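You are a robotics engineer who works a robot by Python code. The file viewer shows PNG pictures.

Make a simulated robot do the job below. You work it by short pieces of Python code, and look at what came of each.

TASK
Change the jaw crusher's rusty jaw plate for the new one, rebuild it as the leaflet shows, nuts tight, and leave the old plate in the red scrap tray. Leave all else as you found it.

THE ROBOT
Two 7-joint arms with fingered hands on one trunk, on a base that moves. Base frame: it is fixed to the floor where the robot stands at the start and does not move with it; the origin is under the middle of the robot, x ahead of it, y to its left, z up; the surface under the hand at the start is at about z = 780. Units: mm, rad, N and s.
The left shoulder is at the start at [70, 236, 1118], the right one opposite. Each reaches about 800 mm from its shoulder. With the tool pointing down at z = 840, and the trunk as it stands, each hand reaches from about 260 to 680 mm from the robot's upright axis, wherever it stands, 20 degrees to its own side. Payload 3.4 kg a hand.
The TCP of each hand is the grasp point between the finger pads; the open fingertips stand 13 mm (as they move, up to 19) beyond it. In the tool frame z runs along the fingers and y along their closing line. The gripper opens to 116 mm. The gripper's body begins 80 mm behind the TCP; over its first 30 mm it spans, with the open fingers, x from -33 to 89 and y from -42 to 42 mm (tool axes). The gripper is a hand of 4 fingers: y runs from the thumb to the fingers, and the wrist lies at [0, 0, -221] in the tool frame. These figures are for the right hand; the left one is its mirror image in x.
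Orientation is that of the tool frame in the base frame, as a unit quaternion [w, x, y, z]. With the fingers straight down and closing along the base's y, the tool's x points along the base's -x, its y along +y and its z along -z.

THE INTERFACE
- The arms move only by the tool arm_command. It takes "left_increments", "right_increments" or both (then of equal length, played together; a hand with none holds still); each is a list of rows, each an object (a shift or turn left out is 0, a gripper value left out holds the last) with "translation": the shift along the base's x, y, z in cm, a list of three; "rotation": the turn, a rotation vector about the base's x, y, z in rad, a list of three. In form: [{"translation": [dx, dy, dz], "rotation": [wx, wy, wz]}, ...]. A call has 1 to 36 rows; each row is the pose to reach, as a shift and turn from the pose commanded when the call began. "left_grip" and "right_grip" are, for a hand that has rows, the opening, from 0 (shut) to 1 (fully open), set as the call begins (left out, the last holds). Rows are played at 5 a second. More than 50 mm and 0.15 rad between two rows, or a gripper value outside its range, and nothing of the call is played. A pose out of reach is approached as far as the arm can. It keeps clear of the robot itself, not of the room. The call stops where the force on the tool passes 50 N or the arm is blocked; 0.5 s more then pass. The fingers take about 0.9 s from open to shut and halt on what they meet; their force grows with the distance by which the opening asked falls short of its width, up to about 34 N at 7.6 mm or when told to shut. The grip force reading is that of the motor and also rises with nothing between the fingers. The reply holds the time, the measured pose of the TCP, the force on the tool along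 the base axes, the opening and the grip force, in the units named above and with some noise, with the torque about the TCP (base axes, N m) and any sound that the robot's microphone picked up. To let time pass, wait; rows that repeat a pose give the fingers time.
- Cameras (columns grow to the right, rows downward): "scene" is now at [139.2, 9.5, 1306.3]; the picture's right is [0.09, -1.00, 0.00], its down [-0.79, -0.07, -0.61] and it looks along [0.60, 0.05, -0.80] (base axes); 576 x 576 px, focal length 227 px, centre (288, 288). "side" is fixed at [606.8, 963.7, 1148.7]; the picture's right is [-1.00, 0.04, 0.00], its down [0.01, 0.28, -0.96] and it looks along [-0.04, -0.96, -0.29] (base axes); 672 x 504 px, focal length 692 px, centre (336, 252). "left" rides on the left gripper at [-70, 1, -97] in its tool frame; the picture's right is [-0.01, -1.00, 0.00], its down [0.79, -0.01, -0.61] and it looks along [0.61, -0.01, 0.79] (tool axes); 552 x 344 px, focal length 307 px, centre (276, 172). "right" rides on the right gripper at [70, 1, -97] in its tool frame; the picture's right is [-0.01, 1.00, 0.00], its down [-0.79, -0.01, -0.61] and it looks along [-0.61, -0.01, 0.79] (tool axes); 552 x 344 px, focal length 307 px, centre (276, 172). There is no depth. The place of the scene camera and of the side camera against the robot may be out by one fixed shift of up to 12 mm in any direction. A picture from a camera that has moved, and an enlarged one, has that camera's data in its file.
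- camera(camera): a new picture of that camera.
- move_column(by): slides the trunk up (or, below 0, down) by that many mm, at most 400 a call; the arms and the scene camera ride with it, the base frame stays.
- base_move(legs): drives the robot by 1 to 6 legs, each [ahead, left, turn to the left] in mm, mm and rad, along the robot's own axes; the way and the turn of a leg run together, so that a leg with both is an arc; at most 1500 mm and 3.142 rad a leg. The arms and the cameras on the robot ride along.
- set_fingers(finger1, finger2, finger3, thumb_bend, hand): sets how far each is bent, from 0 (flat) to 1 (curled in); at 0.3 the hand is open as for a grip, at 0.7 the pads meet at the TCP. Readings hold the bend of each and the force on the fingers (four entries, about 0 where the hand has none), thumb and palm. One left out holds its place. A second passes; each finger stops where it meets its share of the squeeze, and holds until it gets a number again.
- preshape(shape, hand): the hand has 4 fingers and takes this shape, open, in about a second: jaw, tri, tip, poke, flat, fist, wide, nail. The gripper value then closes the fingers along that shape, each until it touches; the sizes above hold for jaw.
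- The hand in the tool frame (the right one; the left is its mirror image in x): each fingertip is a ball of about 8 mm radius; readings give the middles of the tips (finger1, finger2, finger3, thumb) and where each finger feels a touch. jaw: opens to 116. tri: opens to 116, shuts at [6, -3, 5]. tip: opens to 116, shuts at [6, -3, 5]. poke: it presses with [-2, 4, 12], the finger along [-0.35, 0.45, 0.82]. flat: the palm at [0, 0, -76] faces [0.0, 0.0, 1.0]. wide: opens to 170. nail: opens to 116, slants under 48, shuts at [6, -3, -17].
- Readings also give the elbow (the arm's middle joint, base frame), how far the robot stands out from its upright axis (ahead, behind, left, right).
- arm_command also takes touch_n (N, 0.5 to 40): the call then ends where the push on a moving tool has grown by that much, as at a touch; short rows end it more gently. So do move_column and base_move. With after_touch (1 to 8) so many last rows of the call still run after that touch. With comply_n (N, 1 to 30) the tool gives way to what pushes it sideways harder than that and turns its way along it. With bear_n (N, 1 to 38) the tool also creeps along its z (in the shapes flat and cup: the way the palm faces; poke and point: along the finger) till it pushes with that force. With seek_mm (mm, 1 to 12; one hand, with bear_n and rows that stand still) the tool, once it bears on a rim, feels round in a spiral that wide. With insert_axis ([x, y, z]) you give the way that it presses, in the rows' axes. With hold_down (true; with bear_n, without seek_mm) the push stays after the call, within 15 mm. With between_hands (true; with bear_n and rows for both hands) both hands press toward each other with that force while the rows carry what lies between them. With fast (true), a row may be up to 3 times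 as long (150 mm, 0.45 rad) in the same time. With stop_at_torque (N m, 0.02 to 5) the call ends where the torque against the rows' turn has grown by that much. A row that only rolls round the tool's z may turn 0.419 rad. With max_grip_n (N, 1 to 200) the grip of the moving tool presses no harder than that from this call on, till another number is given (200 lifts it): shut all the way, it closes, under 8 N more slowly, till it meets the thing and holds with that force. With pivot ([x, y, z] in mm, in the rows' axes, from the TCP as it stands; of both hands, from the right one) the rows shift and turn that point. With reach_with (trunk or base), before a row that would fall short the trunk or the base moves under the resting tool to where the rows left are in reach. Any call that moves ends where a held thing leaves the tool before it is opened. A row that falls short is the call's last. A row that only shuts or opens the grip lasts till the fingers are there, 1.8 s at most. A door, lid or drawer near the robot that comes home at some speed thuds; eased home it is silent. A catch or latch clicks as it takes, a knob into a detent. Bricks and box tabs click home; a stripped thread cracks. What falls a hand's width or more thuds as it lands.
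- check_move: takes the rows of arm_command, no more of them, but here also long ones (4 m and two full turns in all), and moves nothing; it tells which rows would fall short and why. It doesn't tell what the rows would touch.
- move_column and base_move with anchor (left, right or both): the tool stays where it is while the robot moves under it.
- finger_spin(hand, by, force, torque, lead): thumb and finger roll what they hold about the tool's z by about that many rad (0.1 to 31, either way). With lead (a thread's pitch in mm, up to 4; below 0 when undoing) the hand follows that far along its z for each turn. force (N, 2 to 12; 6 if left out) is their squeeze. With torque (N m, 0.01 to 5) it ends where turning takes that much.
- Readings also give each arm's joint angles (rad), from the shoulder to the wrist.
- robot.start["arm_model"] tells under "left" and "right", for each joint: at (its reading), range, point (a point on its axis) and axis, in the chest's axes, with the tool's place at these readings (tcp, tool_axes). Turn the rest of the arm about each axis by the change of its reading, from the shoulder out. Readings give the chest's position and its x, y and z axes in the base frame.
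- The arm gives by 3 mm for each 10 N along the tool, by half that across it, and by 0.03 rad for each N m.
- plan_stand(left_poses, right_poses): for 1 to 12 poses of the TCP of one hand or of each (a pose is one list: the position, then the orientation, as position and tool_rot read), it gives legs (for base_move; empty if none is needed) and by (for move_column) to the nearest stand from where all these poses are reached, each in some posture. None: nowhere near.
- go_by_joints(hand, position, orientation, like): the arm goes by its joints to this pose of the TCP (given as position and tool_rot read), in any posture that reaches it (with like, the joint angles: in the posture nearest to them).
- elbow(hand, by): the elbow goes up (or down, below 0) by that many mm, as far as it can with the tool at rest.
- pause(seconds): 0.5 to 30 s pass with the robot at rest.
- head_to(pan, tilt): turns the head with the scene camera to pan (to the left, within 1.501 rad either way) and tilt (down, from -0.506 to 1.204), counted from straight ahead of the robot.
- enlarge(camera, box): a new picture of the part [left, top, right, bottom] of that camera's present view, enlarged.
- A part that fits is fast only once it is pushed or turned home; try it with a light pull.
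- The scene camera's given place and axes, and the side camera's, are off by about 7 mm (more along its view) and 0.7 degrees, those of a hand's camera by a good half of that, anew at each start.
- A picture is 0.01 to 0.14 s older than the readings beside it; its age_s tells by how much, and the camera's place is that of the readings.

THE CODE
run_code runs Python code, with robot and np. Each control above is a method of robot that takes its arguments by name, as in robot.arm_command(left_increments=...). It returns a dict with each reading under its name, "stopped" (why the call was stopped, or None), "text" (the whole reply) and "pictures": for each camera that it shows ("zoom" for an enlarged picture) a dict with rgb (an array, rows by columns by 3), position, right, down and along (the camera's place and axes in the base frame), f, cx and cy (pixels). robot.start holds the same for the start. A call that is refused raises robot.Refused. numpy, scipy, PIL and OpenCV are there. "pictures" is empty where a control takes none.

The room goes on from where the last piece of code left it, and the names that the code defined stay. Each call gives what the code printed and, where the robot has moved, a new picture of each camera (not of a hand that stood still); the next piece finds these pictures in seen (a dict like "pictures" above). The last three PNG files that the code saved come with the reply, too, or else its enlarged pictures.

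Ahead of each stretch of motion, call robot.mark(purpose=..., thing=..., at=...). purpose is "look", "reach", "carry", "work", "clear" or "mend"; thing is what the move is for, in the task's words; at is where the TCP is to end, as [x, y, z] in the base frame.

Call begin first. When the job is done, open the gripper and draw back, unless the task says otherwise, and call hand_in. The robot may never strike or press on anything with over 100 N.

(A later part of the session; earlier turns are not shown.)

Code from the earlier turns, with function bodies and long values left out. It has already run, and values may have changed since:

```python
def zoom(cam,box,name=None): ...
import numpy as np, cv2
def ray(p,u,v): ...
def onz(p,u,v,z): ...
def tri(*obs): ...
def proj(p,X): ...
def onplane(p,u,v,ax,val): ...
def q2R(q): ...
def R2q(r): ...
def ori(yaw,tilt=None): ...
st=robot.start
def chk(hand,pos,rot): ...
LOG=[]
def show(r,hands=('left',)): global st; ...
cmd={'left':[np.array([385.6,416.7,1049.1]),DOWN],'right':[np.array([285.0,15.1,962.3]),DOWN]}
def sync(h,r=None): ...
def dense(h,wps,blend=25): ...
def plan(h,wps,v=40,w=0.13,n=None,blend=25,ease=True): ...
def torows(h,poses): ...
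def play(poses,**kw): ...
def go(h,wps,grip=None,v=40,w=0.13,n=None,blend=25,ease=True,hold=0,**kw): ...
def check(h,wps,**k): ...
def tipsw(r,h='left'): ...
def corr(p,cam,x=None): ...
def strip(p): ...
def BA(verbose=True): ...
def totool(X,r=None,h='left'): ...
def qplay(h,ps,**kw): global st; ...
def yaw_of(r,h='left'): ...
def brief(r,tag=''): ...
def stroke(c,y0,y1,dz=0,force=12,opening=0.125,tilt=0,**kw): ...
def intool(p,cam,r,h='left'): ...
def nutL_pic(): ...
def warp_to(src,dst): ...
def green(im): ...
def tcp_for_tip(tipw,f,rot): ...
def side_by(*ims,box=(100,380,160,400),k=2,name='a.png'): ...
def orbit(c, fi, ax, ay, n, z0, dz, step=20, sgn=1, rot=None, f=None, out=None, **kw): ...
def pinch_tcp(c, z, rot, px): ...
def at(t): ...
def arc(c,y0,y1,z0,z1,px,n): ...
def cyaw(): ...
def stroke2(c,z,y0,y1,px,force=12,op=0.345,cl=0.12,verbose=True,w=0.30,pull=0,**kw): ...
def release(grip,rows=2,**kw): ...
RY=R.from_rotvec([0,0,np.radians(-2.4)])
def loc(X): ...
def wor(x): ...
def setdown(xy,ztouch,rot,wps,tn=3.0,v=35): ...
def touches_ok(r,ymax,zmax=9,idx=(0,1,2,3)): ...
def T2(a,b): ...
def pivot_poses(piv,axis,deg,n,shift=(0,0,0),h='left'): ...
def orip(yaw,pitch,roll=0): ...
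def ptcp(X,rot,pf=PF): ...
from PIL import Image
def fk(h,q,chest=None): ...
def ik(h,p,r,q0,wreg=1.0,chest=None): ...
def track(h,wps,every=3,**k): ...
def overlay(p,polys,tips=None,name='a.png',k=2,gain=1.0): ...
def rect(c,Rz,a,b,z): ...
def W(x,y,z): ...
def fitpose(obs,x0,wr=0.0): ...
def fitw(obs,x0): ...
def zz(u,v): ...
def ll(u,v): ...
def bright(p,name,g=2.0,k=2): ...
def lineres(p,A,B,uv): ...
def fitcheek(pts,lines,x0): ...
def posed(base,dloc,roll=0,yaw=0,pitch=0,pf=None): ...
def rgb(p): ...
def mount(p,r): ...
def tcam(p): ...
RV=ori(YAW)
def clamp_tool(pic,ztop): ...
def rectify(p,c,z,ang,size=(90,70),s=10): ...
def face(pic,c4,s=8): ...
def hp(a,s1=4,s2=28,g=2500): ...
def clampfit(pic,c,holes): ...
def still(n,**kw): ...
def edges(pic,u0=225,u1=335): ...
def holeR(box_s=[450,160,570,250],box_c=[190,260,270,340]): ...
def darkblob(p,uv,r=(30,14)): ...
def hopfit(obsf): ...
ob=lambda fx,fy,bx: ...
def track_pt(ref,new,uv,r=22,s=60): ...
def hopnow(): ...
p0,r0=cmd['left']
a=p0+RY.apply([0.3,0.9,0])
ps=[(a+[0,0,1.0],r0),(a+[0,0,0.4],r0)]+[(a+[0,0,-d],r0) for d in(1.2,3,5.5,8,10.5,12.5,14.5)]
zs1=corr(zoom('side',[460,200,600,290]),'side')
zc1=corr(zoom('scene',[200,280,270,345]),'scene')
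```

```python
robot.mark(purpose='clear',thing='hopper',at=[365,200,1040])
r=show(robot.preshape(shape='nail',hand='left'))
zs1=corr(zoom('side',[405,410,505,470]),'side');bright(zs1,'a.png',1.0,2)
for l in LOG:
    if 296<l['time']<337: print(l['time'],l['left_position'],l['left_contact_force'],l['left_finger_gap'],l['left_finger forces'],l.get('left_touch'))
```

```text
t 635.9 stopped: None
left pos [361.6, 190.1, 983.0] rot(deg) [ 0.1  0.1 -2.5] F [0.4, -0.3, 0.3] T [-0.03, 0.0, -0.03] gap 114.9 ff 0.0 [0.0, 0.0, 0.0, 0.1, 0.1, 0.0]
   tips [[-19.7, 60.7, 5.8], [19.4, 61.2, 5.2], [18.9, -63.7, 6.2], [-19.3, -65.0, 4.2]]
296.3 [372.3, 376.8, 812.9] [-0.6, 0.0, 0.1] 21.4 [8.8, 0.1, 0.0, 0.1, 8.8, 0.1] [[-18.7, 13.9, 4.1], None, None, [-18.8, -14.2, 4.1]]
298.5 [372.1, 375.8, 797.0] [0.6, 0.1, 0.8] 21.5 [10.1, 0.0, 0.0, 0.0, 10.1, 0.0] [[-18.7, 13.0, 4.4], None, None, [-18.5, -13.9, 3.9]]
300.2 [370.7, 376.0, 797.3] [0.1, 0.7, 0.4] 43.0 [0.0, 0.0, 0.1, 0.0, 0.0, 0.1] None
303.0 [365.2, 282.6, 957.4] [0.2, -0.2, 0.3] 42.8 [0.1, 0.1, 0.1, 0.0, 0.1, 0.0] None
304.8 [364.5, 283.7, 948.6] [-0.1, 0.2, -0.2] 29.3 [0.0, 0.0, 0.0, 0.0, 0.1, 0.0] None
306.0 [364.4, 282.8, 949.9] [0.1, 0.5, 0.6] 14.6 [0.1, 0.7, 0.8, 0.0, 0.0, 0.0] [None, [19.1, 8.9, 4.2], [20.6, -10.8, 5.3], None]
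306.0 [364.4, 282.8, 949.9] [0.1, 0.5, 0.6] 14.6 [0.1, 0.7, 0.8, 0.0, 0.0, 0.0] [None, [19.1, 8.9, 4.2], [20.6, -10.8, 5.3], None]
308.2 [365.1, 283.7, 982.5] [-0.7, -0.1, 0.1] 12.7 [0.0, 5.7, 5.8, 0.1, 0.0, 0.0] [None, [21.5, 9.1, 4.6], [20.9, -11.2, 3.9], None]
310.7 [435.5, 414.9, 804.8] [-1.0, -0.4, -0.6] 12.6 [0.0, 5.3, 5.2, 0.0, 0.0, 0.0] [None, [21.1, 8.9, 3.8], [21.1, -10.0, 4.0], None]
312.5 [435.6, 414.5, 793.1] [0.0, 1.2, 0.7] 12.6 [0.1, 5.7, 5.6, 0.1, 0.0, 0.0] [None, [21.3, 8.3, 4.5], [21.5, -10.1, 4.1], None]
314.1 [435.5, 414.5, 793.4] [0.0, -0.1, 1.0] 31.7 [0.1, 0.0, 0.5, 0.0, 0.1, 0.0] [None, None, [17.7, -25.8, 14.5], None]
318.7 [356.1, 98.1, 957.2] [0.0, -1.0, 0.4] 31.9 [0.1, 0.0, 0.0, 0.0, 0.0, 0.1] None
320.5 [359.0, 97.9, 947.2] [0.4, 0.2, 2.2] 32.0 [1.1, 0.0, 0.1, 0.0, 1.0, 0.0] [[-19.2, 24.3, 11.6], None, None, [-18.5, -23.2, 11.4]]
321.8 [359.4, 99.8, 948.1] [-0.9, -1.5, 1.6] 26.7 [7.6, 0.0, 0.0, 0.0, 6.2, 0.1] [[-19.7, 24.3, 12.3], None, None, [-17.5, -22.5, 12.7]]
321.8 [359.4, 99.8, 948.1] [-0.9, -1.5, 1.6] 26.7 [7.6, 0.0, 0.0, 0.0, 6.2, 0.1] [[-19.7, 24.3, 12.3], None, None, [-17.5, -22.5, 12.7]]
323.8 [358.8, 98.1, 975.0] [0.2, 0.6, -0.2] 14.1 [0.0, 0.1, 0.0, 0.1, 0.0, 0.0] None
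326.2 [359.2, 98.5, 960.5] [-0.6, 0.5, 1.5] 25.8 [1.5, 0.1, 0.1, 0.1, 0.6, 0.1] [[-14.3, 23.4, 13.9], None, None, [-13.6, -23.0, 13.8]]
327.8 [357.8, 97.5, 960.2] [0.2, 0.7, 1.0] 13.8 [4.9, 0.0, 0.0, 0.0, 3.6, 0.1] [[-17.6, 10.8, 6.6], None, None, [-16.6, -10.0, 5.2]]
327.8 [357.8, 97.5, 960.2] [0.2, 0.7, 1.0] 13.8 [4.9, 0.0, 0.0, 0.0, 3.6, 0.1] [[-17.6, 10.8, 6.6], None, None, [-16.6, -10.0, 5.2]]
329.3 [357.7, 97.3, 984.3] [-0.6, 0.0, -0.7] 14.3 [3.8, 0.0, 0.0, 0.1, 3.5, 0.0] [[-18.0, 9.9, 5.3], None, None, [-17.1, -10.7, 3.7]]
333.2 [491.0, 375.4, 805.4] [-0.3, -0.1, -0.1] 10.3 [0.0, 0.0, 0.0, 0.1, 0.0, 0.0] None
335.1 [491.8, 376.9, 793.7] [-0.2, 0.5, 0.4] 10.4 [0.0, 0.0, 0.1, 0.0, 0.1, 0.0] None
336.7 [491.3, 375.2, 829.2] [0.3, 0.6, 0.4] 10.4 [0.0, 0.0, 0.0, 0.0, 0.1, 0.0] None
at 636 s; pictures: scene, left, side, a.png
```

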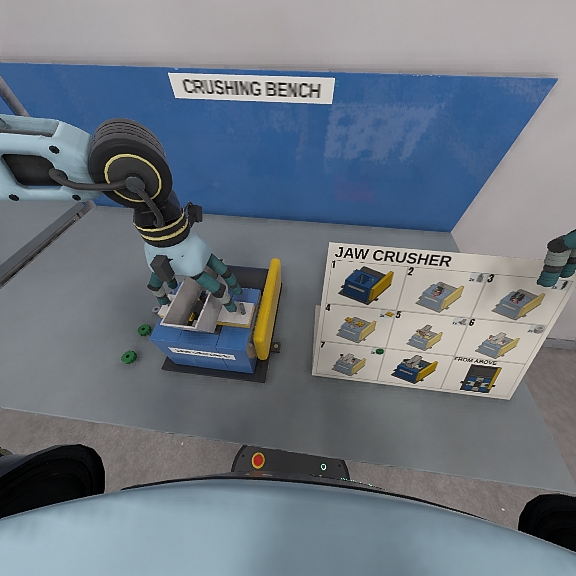

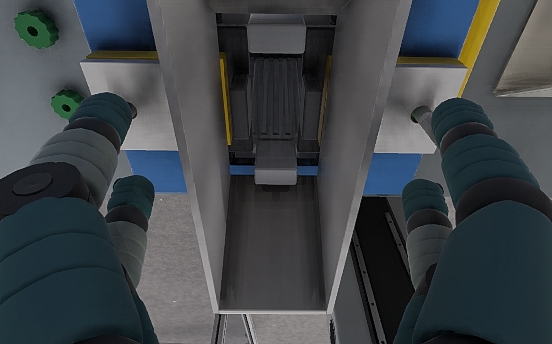

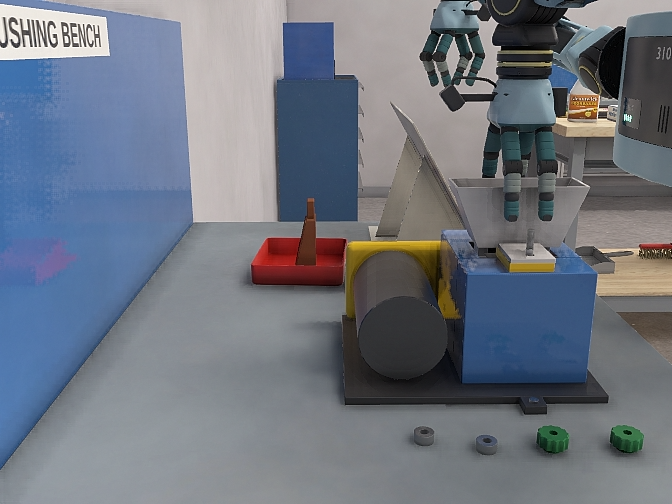

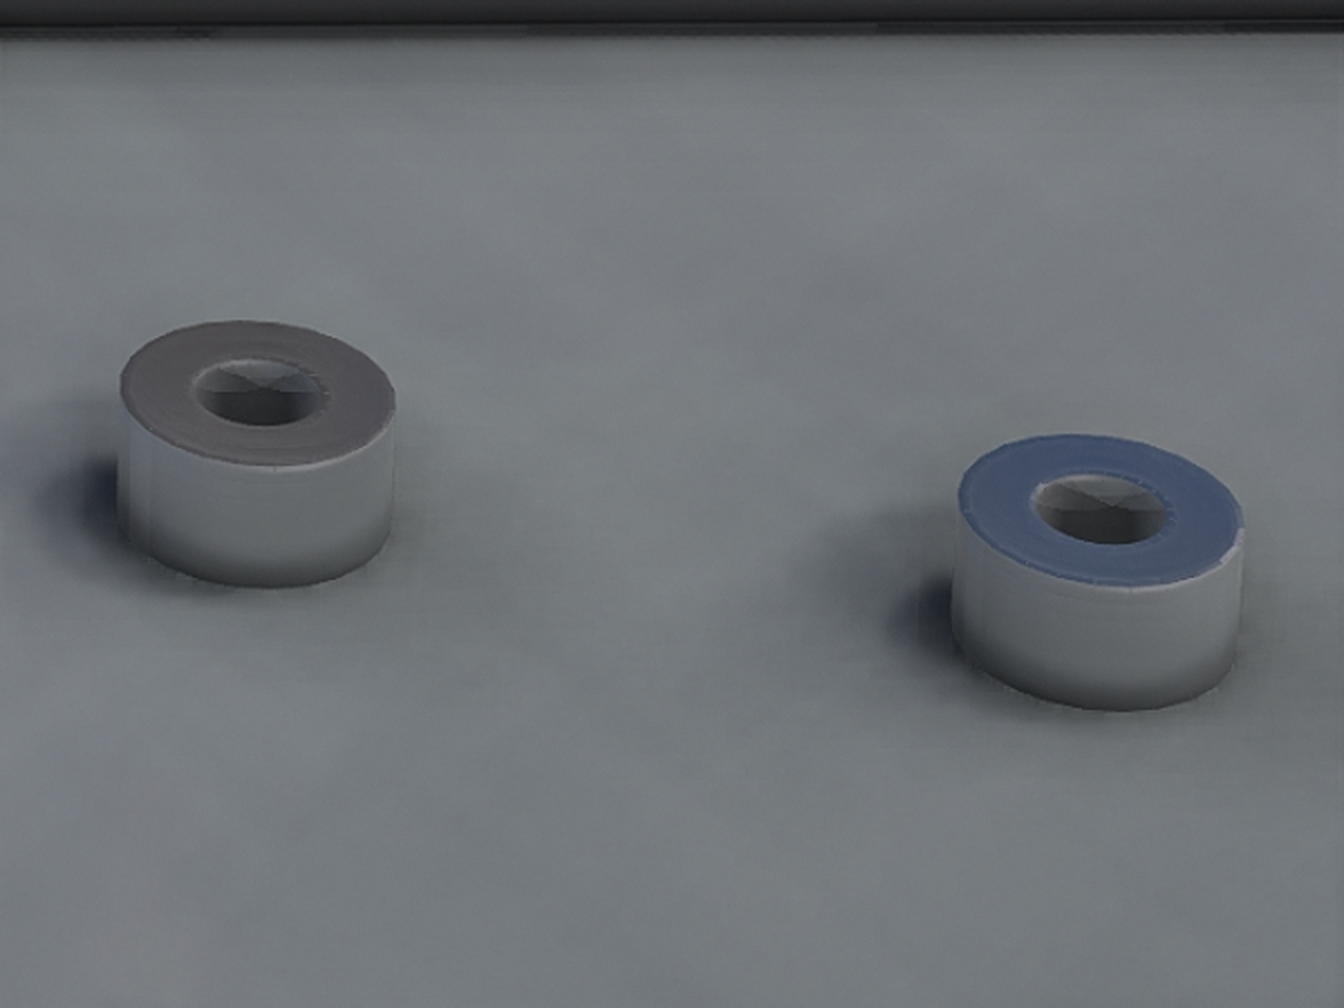

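```python
spR=onz(zs1,*zz(258,392),791);spL=onz(zs1,*zz(1100,510),791);print(spL,spR)
p0,r0=cmd['left']
r=go('left',[(p0+[0,0,34],r0,12),(p0+[4,22,58],ori(4))],v=25)
gS=pinch_tcp(spL,0,RV,19);gS[2]=790
w=[(np.array([405,340,1025.]),ori(45),60),(gS+[0,0,120],ori(84),40),(gS+[0,0,22],RV)]
c=check('left',w+[(gS+[0,0,-15],RV)]);print(c)
if 'every row' in c:
    robot.mark(purpose='reach',thing='left spacer',at=[float(x) for x in gS])
    r=go('left',w,v=38,grip=0.28)
    zs1=corr(zoom('side',[420,350,560,465]),'side');overlay(zs1,[],tipsw(st),'a.png');SP0=zoom('left',[180,80,380,240],'b.png');zoom('scene',[140,270,270,370],'c.png')
```

```text
[435.8 396.8 791. ] [492.5 378.4 791. ]
t 637.4 stopped: None
left pos [365.3, 212.3, 1043.0] rot(deg) [-0.3  0.   3.7] F [0.1, -0.3, -0.4] T [0.0, 0.01, 0.02] gap 116.1 ff 0.1 [0.1, 0.1, 0.0, 0.1, 0.0, 0.1]
   tips [[-19.2, 65.8, 4.9], [19.2, 66.2, 5.1], [18.6, -64.6, 5.2], [-19.4, -65.6, 4.7]]
   > left joints allow a turn about the tool's z of: [2.443, -3.84]
every row is in reach
left fingertips at the last pose, as now bent (base frame): [[371.0, 439.0, 770.0], [370.0, 401.0, 769.0], [501.0, 395.0, 770.0], [503.0, 433.0, 770.0]]
t 641.2 stopped: None
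left pos [438.5, 419.4, 811.1] rot(deg) [ 0.1 -0.3 87.6] F [0.4, 0.3, 1.0] T [-0.03, -0.03, -0.03] gap 32.0 ff 0.1 [0.1, 0.1, 0.1, 0.0, 0.0, 0.0]
   tips [[-18.8, 24.1, -17.4], [18.7, 23.8, -18.0], [18.5, -23.6, -16.7], [-19.4, -24.0, -18.0]]
   > left joints allow a turn about the tool's z of: [3.316, -3.142]
at 641 s; pictures: scene, left, side, a.png, b.png, c.png
```

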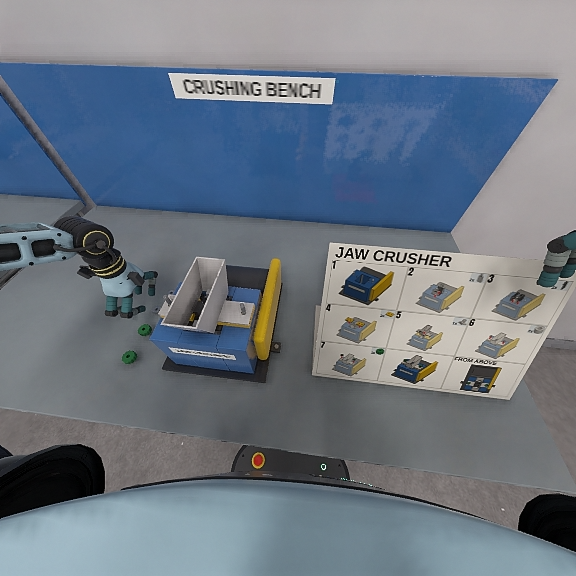

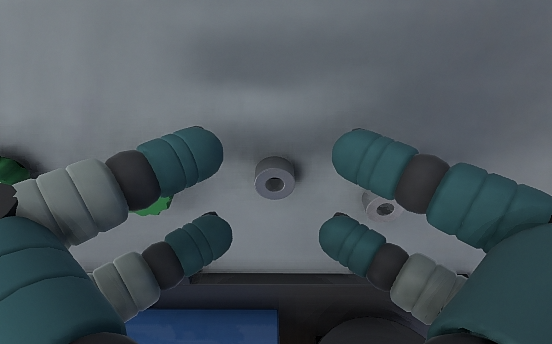

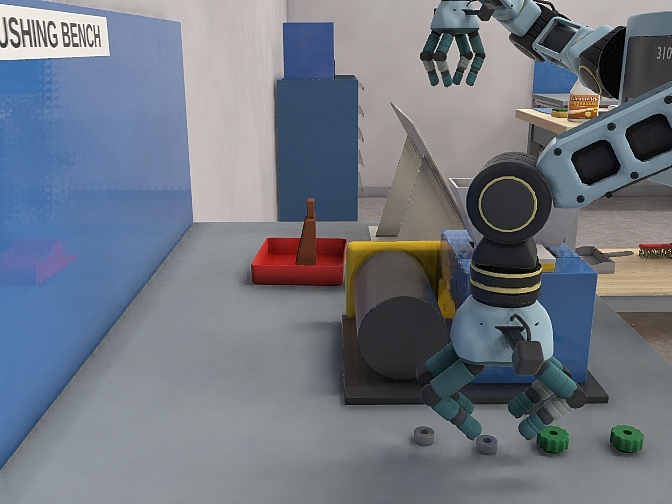

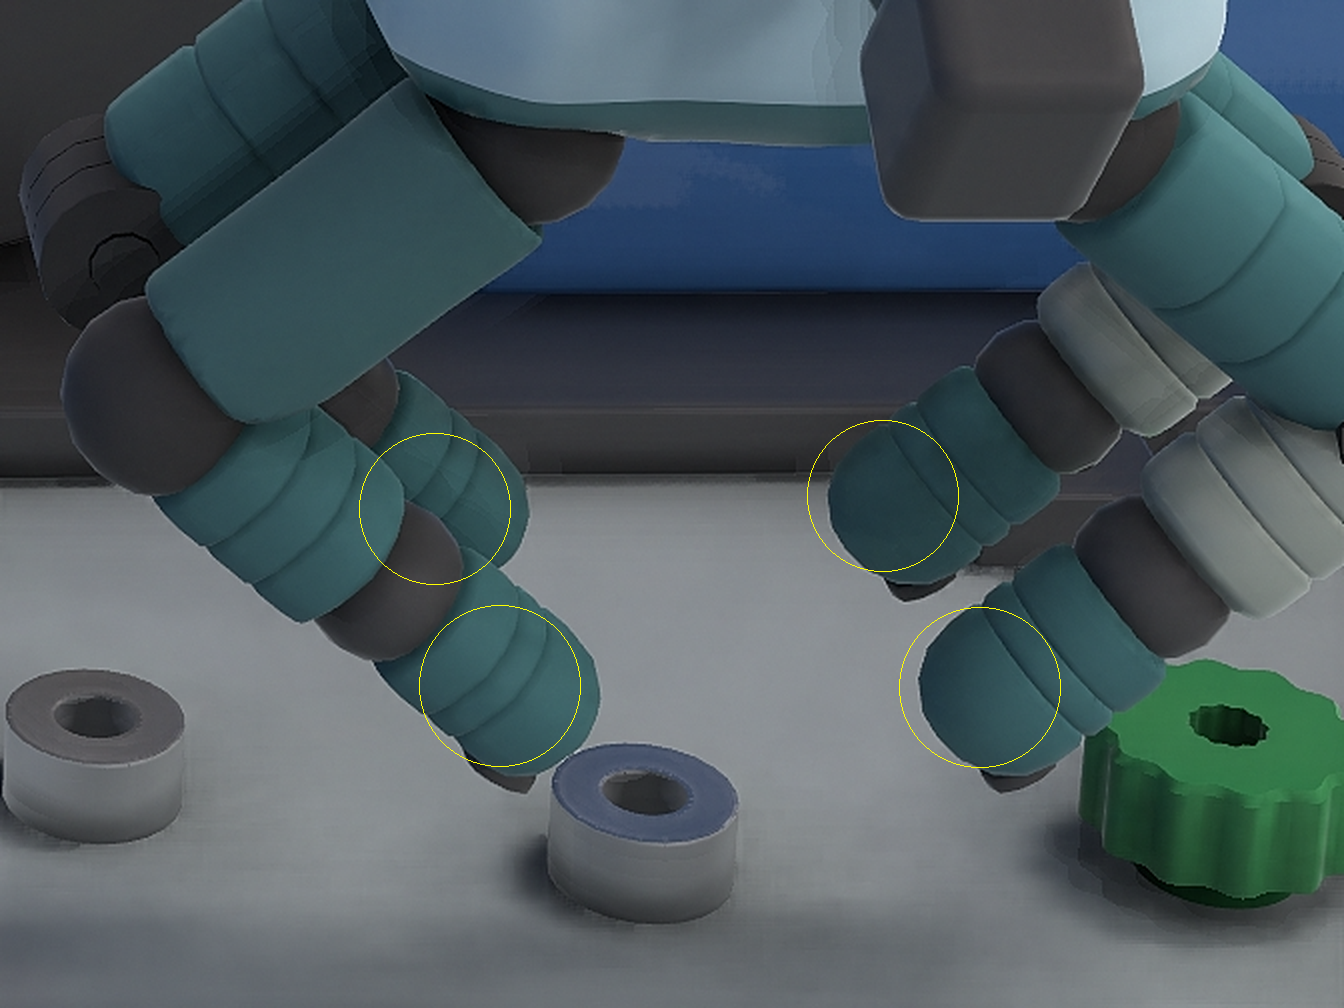

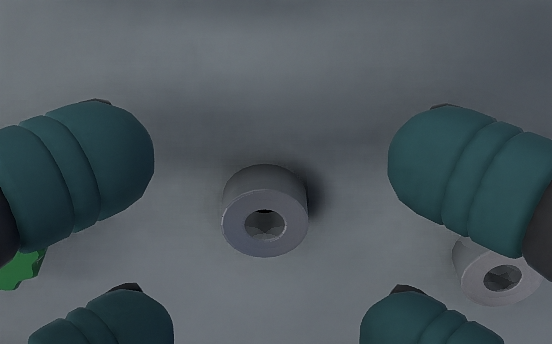

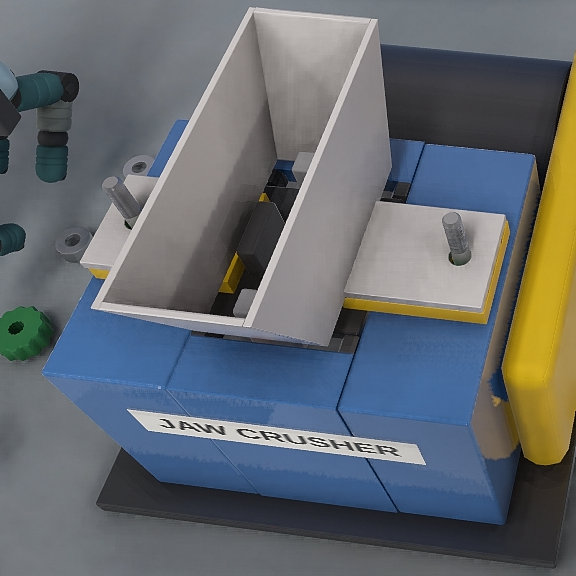

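```python
p=tcam(SP0);zt=st['left_position'][2]-791
c=onz(p,265,224,zt);print(c,np.linalg.norm(onz(p,221,222,zt)-onz(p,308.5,222,zt)),loc(st['left_position']))
print('world',np.array(st['left_position'])+q2R(st['left_tool_rot']).apply(c),cmd['left'][0])
p0,r0=cmd['left'];t=p0+r0.apply([c[0]-19,c[1]-0.2,0]);t[2]=p0[2]-(zt+17.5)+3.5;print(t)
r=go('left',[(t+[0,0,14],r0,4),(t,r0)],v=9,grip=0.24)
r=still(4,bear_n=3.5)
SP1=zoom('left',[200,170,350,290],'a.png');zs1=corr(zoom('side',[440,400,540,475]),'side');overlay(zs1,[],tipsw(st),'b.png')
```

```text
[22.8  1.2 20.1] 19.23351225679789 [ 67.9 231.8 811.1]
world [436.4 396.7 790.9] [436.6 415.8 812. ]
[435.5 412.  777.9]
t 642.8 stopped: None
left pos [436.0, 413.9, 775.8] rot(deg) [ 0.1 -0.3 87.6] F [0.0, 0.0, -0.1] T [0.03, -0.02, -0.02] gap 27.2 ff 0.2 [0.0, 0.0, 0.1, 0.0, 0.0, 0.0]
   tips [[-18.3, 22.2, -16.8], [18.9, 22.6, -16.6], [18.7, -21.4, -16.9], [-18.6, -22.1, -17.5]]
   > left joints allow a turn about the tool's z of: [3.316, -2.967]
t 644.0 stopped: None
left pos [435.6, 413.7, 772.6] rot(deg) [ 0.  -0.4 87.6] F [0.3, -0.8, -0.2] T [-0.01, -0.03, -0.01] gap 27.2 ff 0.1 [0.0, 0.0, 0.0, 0.1, 0.0, 0.0]
   tips [[-18.3, 22.2, -16.8], [18.9, 22.6, -16.6], [18.7, -21.4, -16.9], [-18.6, -22.1, -17.5]]
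   > left_mean force: [-0.22, 0.17, 0.03]
   > right_mean force: [-0.18, -0.01, -0.09]
   > left joints allow a turn about the tool's z of: [3.316, -2.967]
at 644 s; pictures: scene, left, side, a.png, b.png
```

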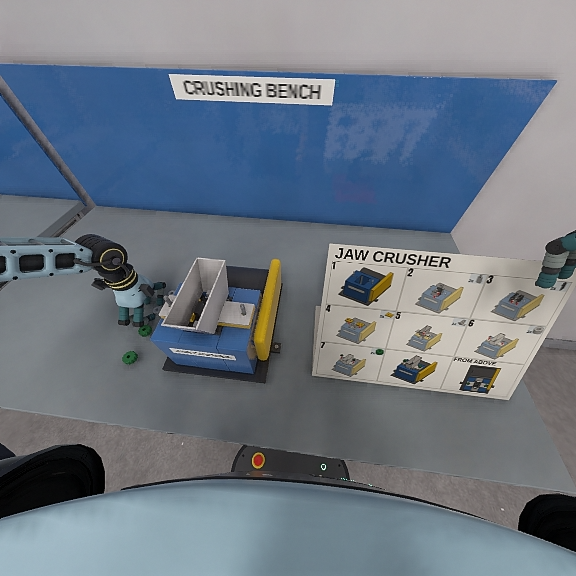

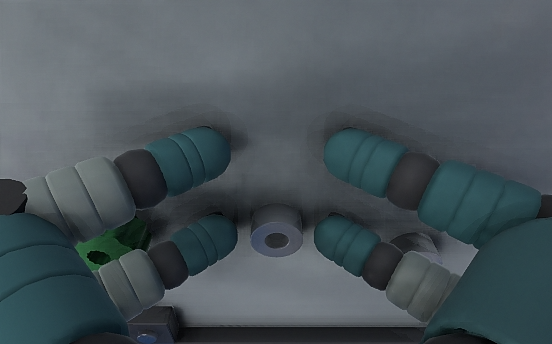

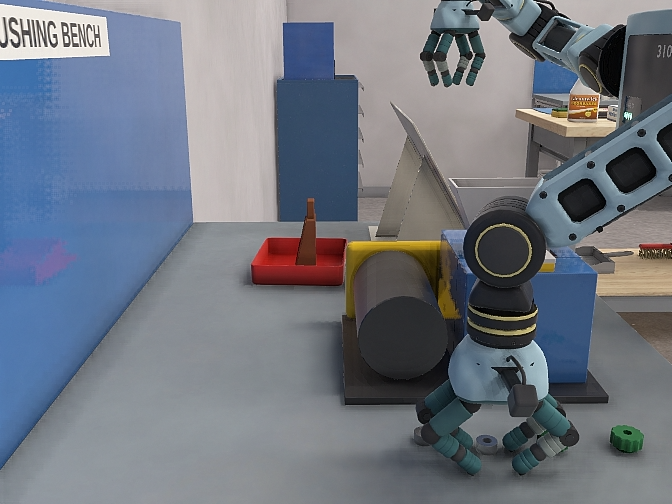

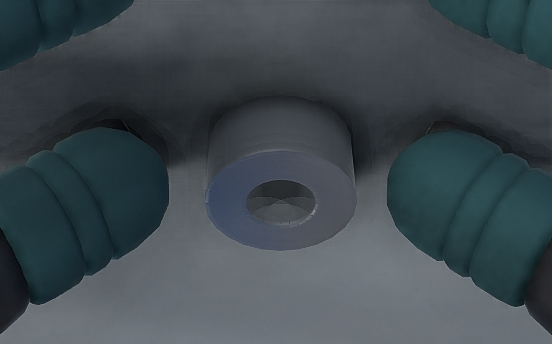

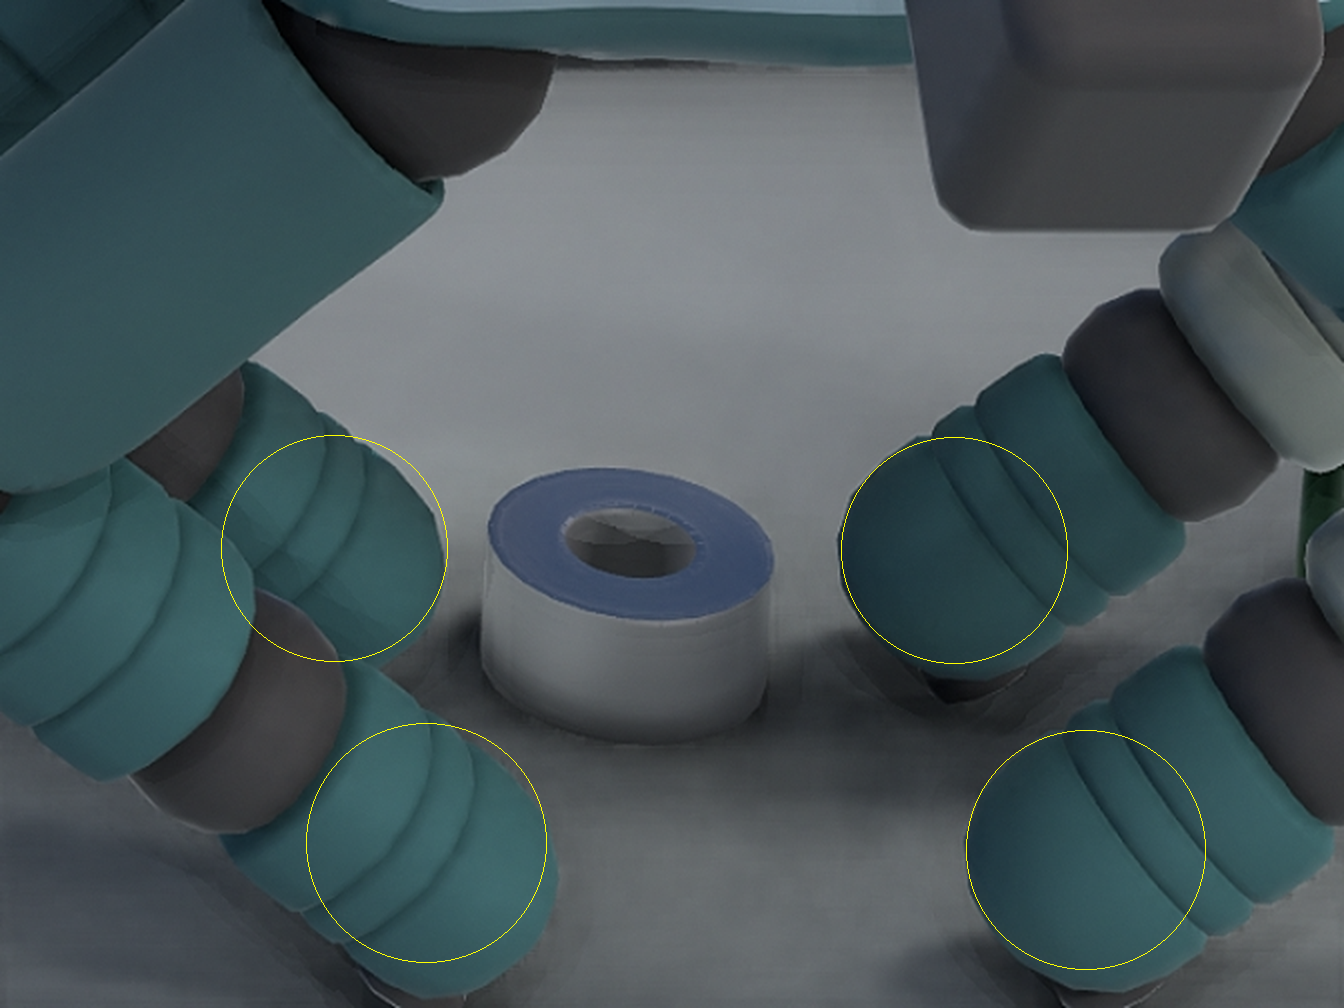

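```python
zc1=corr(zoom('scene',[130,285,180,335]),'scene')
circ=lambda c,r,z:[np.array([c[0]+r*np.cos(a),c[1]+r*np.sin(a),z]) for a in np.linspace(0,2*np.pi,25)[:-1]]
overlay(zc1,[circ(spL,10.2,791)],tipsw(st),'a.png',gain=1.4)
p=tcam(SP1)
for z in(-20,-19,-18,-17): print(z,onz(p,281,201,z),np.linalg.norm(onz(p,206,199,z)-onz(p,357,199,z)))
```

```text
-20 [ 15.    0.8 -20. ] 18.65804160021006
-19 [ 16.2   0.8 -19. ] 18.919912478193915
-18 [ 17.4   0.8 -18. ] 19.181783356177775
-17 [ 18.7   0.7 -17. ] 19.44365423416163
at 644 s; pictures: a.png
```

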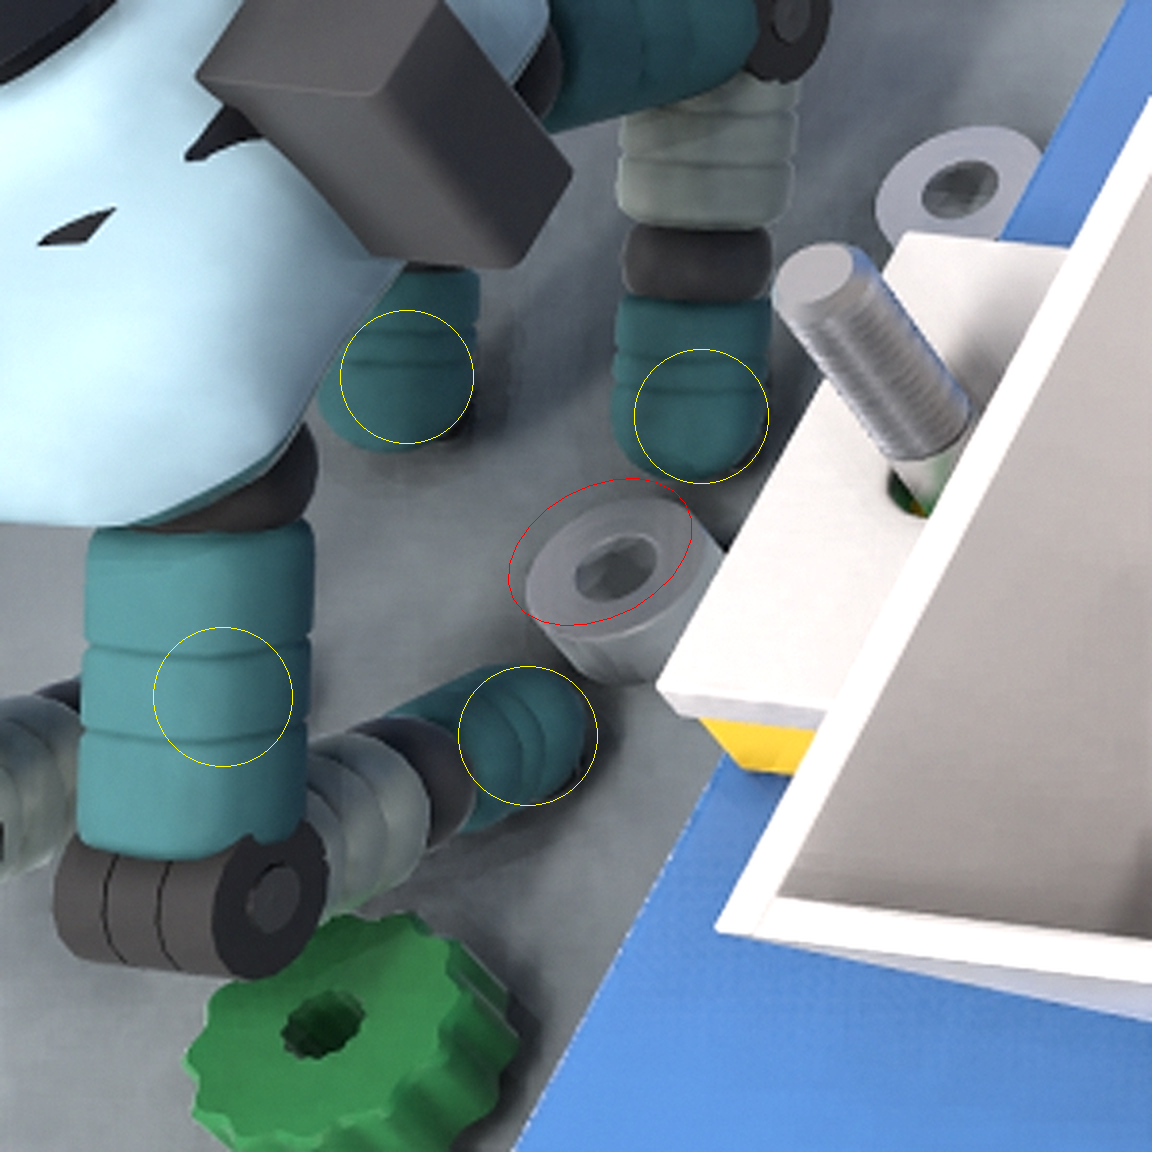

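```python
sp,e=tri((zs1,*zz(631,543)),(zc1,*zz(616,568)));print('spacer top',sp,e)
f1,e=tri((zs1,*zz(331,557)),(zc1,*zz(686,408)));print('tip +x',f1,e)
f2,e=tri((zs1,*zz(951,563)),(zc1,*zz(514,735)));print('tip -x',f2,e)
print(RY.inv().apply(sp-(f1+f2)/2), np.linalg.norm(onz(zs1,*zz(487,530),sp[2])-onz(zs1,*zz(775,556),sp[2])))
print('side bottom near',onplane(zs1,*zz(640,745),1,sp[1]+10))
```

```text
spacer top [434.8 394.9 789.7] [0.3, 0.3]
tip +x [456.8 396.  790.1] [0.0, 0.0]
tip -x [412.5 397.3 788.9] [0.4, 0.4]
[ 0.2 -1.8  0.2] 19.96654748998156
side bottom near [436.5 404.9 780. ]
at 644 s; pictures: none, as the robot has not moved
```

```python
p0,r0=cmd['left']
r=qplay('left',[(p0+RY.apply([0.2,-1.6,0]),r0)]);brief(r)
r=still(5,bear_n=5)
def pairfit(bs,bc):
    zs=corr(zoom('side',bs),'side');zc=corr(zoom('scene',bc),'scene');return zs,zc
zs2,zc2=pairfit([440,400,540,475],[130,285,180,335])
g1,m1=track_pt(zs1,zs2,zz(400,590),(24,30),25);g2,m2=track_pt(zs1,zs2,zz(880,590),(24,30),25)
k1,n1=track_pt(zc1,zc2,zz(690,440),(42,22),25);k2,n2=track_pt(zc1,zc2,zz(545,735),(24,36),25)
F1,_=tri((zs2,*(np.array(zz(331,557))+g1-zz(400,590))),(zc2,*(np.array(zz(686,408))+k1-zz(690,440))));F2,_=tri((zs2,*(np.array(zz(951,563))+g2-zz(880,590))),(zc2,*(np.array(zz(514,735))+k2-zz(545,735))))
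print(F1,F2,RY.inv().apply(sp-(F1+F2)/2),np.round([m1,m2,n1,n2],2))
bright(zs2,'a.png',1.3,1);bright(zc2,'b.png',1.3,1)
```

```text
t 644.7 [435.5 412.2 772.9] yaw 87.6 F [0.3, -0.6, 0.3] T [0.01, -0.02, 0.02] gap 27.2 [0.0, 0.0, 0.1, 0.0, 0.1, 0.0]   
t 646.0 stopped: None
left pos [437.0, 411.2, 772.2] rot(deg) [ 0.  -0.4 87.6] F [-0.3, 1.4, 5.4] T [-0.04, -0.01, -0.05] gap 28.3 ff 0.1 [1.5, 1.8, 1.5, 0.1, 0.9, 0.1]
   tips [[-18.7, 22.1, -18.8], [19.0, 22.0, -18.2], [18.9, -21.9, -17.8], [-19.3, -22.6, -18.0]]
   > left_mean force: [-0.16, 0.85, 3.72]
   > left_touch: [[-17.0, 20.2, -8.3], [19.4, 20.5, -8.9], [19.9, -20.0, -8.0], [-18.0, -21.1, -7.4]]
   > right_mean force: [-0.01, -0.32, -0.18]
   > left joints allow a turn about the tool's z of: [3.316, -2.967]
[456.8 395.7 790. ] [412.3 395.6 788.2] [ 0.3 -0.8  0.6] [1.  0.9 0.8 0.8]
at 646 s; pictures: scene, side, a.png, b.png
```

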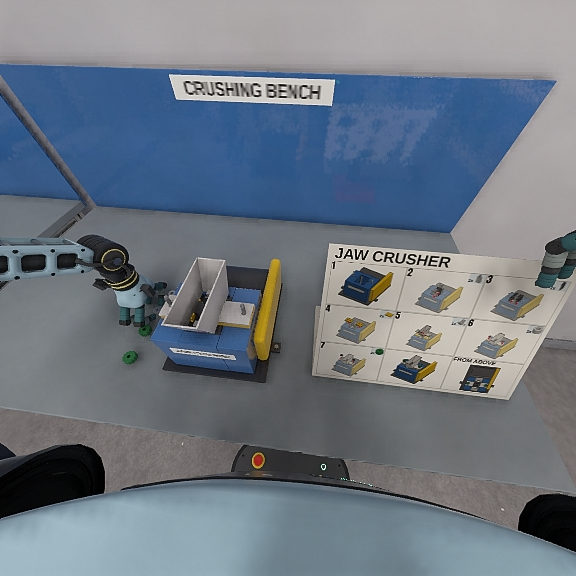

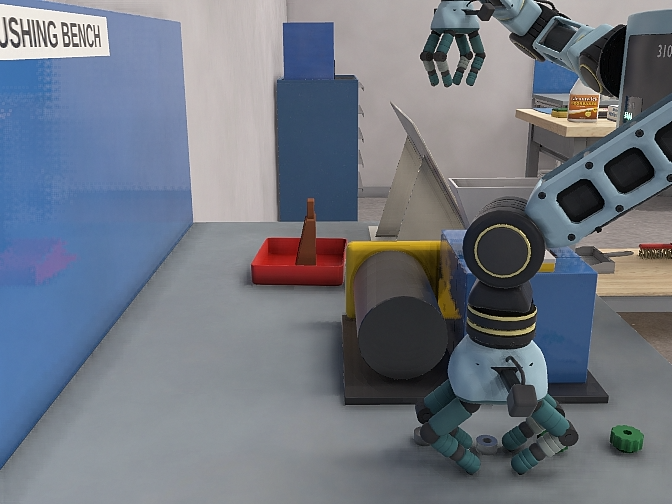

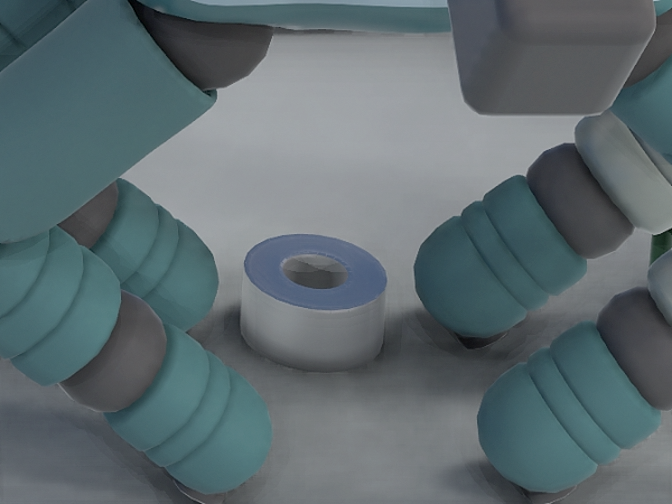

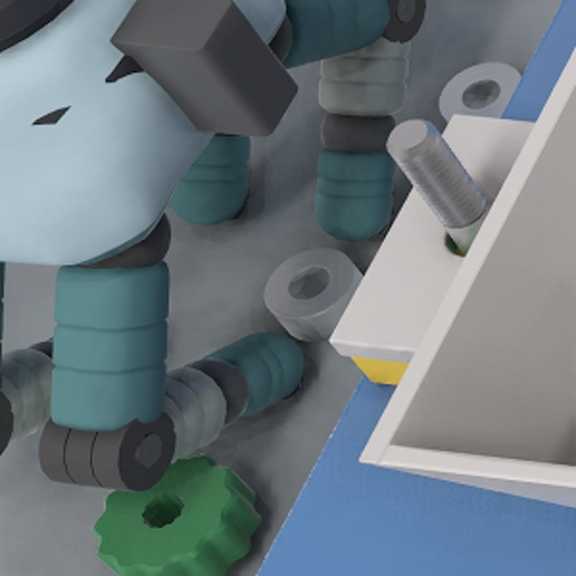

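```python
p0,r0=cmd['left'];PXY=p0[:2]+[-0.8,-0.3]
r=go('left',[(np.r_[PXY,822],RV)],v=25)
r=show(robot.preshape(shape='tip',hand='left'))
r=go('left',[(np.r_[PXY,820],RV,3),(np.r_[PXY,815],RV,3),(np.r_[PXY,797],RV)],n=8,grip=0.235)
zs2,zc2=pairfit([440,400,540,475],[130,285,180,335])
overlay(zs2,[circ(sp,10,sp[2])],tipsw(st),'a.png',gain=1.3);overlay(zc2,[circ(sp,10,sp[2])],tipsw(st),'b.png',gain=1.3)
SP1=zoom('left',[200,140,350,260],'c.png')
```

```text
t 647.2 stopped: None
left pos [434.0, 412.6, 819.4] rot(deg) [ 0.1 -0.3 87.6] F [-0.6, -0.2, -0.4] T [0.01, -0.02, -0.01] gap 28.2 ff 0.0 [0.0, 0.0, 0.0, 0.1, 0.0, 0.1]
   tips [[-19.0, 22.4, -16.7], [18.5, 21.8, -17.2], [18.9, -21.9, -17.8], [-19.6, -22.1, -17.2]]
   > left joints allow a turn about the tool's z of: [3.316, -2.967]
t 648.1 stopped: None
left pos [434.0, 412.6, 819.4] rot(deg) [ 0.1 -0.1 87.6] F [0.0, 0.4, 0.1] T [0.0, 0.01, 0.01] gap 113.7 ff 0.0 [0.0, 0.1, 0.0, 0.0, 0.0, 0.0]
   tips [[-19.8, 63.4, 5.1], [18.6, 63.2, 4.5], [19.2, -63.0, 4.8], [-18.9, -65.2, 5.4]]
t 650.2 stopped: None
left pos [436.0, 411.1, 794.9] rot(deg) [ 0.1 -0.1 87.6] F [0.4, 0.5, 0.8] T [0.01, 0.01, 0.01] gap 26.3 ff 0.0 [0.0, 0.0, 0.1, 0.0, 0.0, 0.1]
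   tips [[-18.9, 20.9, 3.9], [18.4, 21.2, 5.5], [19.2, -21.4, 4.9], [-19.4, -22.4, 5.5]]
   > left joints allow a turn about the tool's z of: [3.316, -2.967]
at 650 s; pictures: scene, left, side, a.png, b.png, c.png
```

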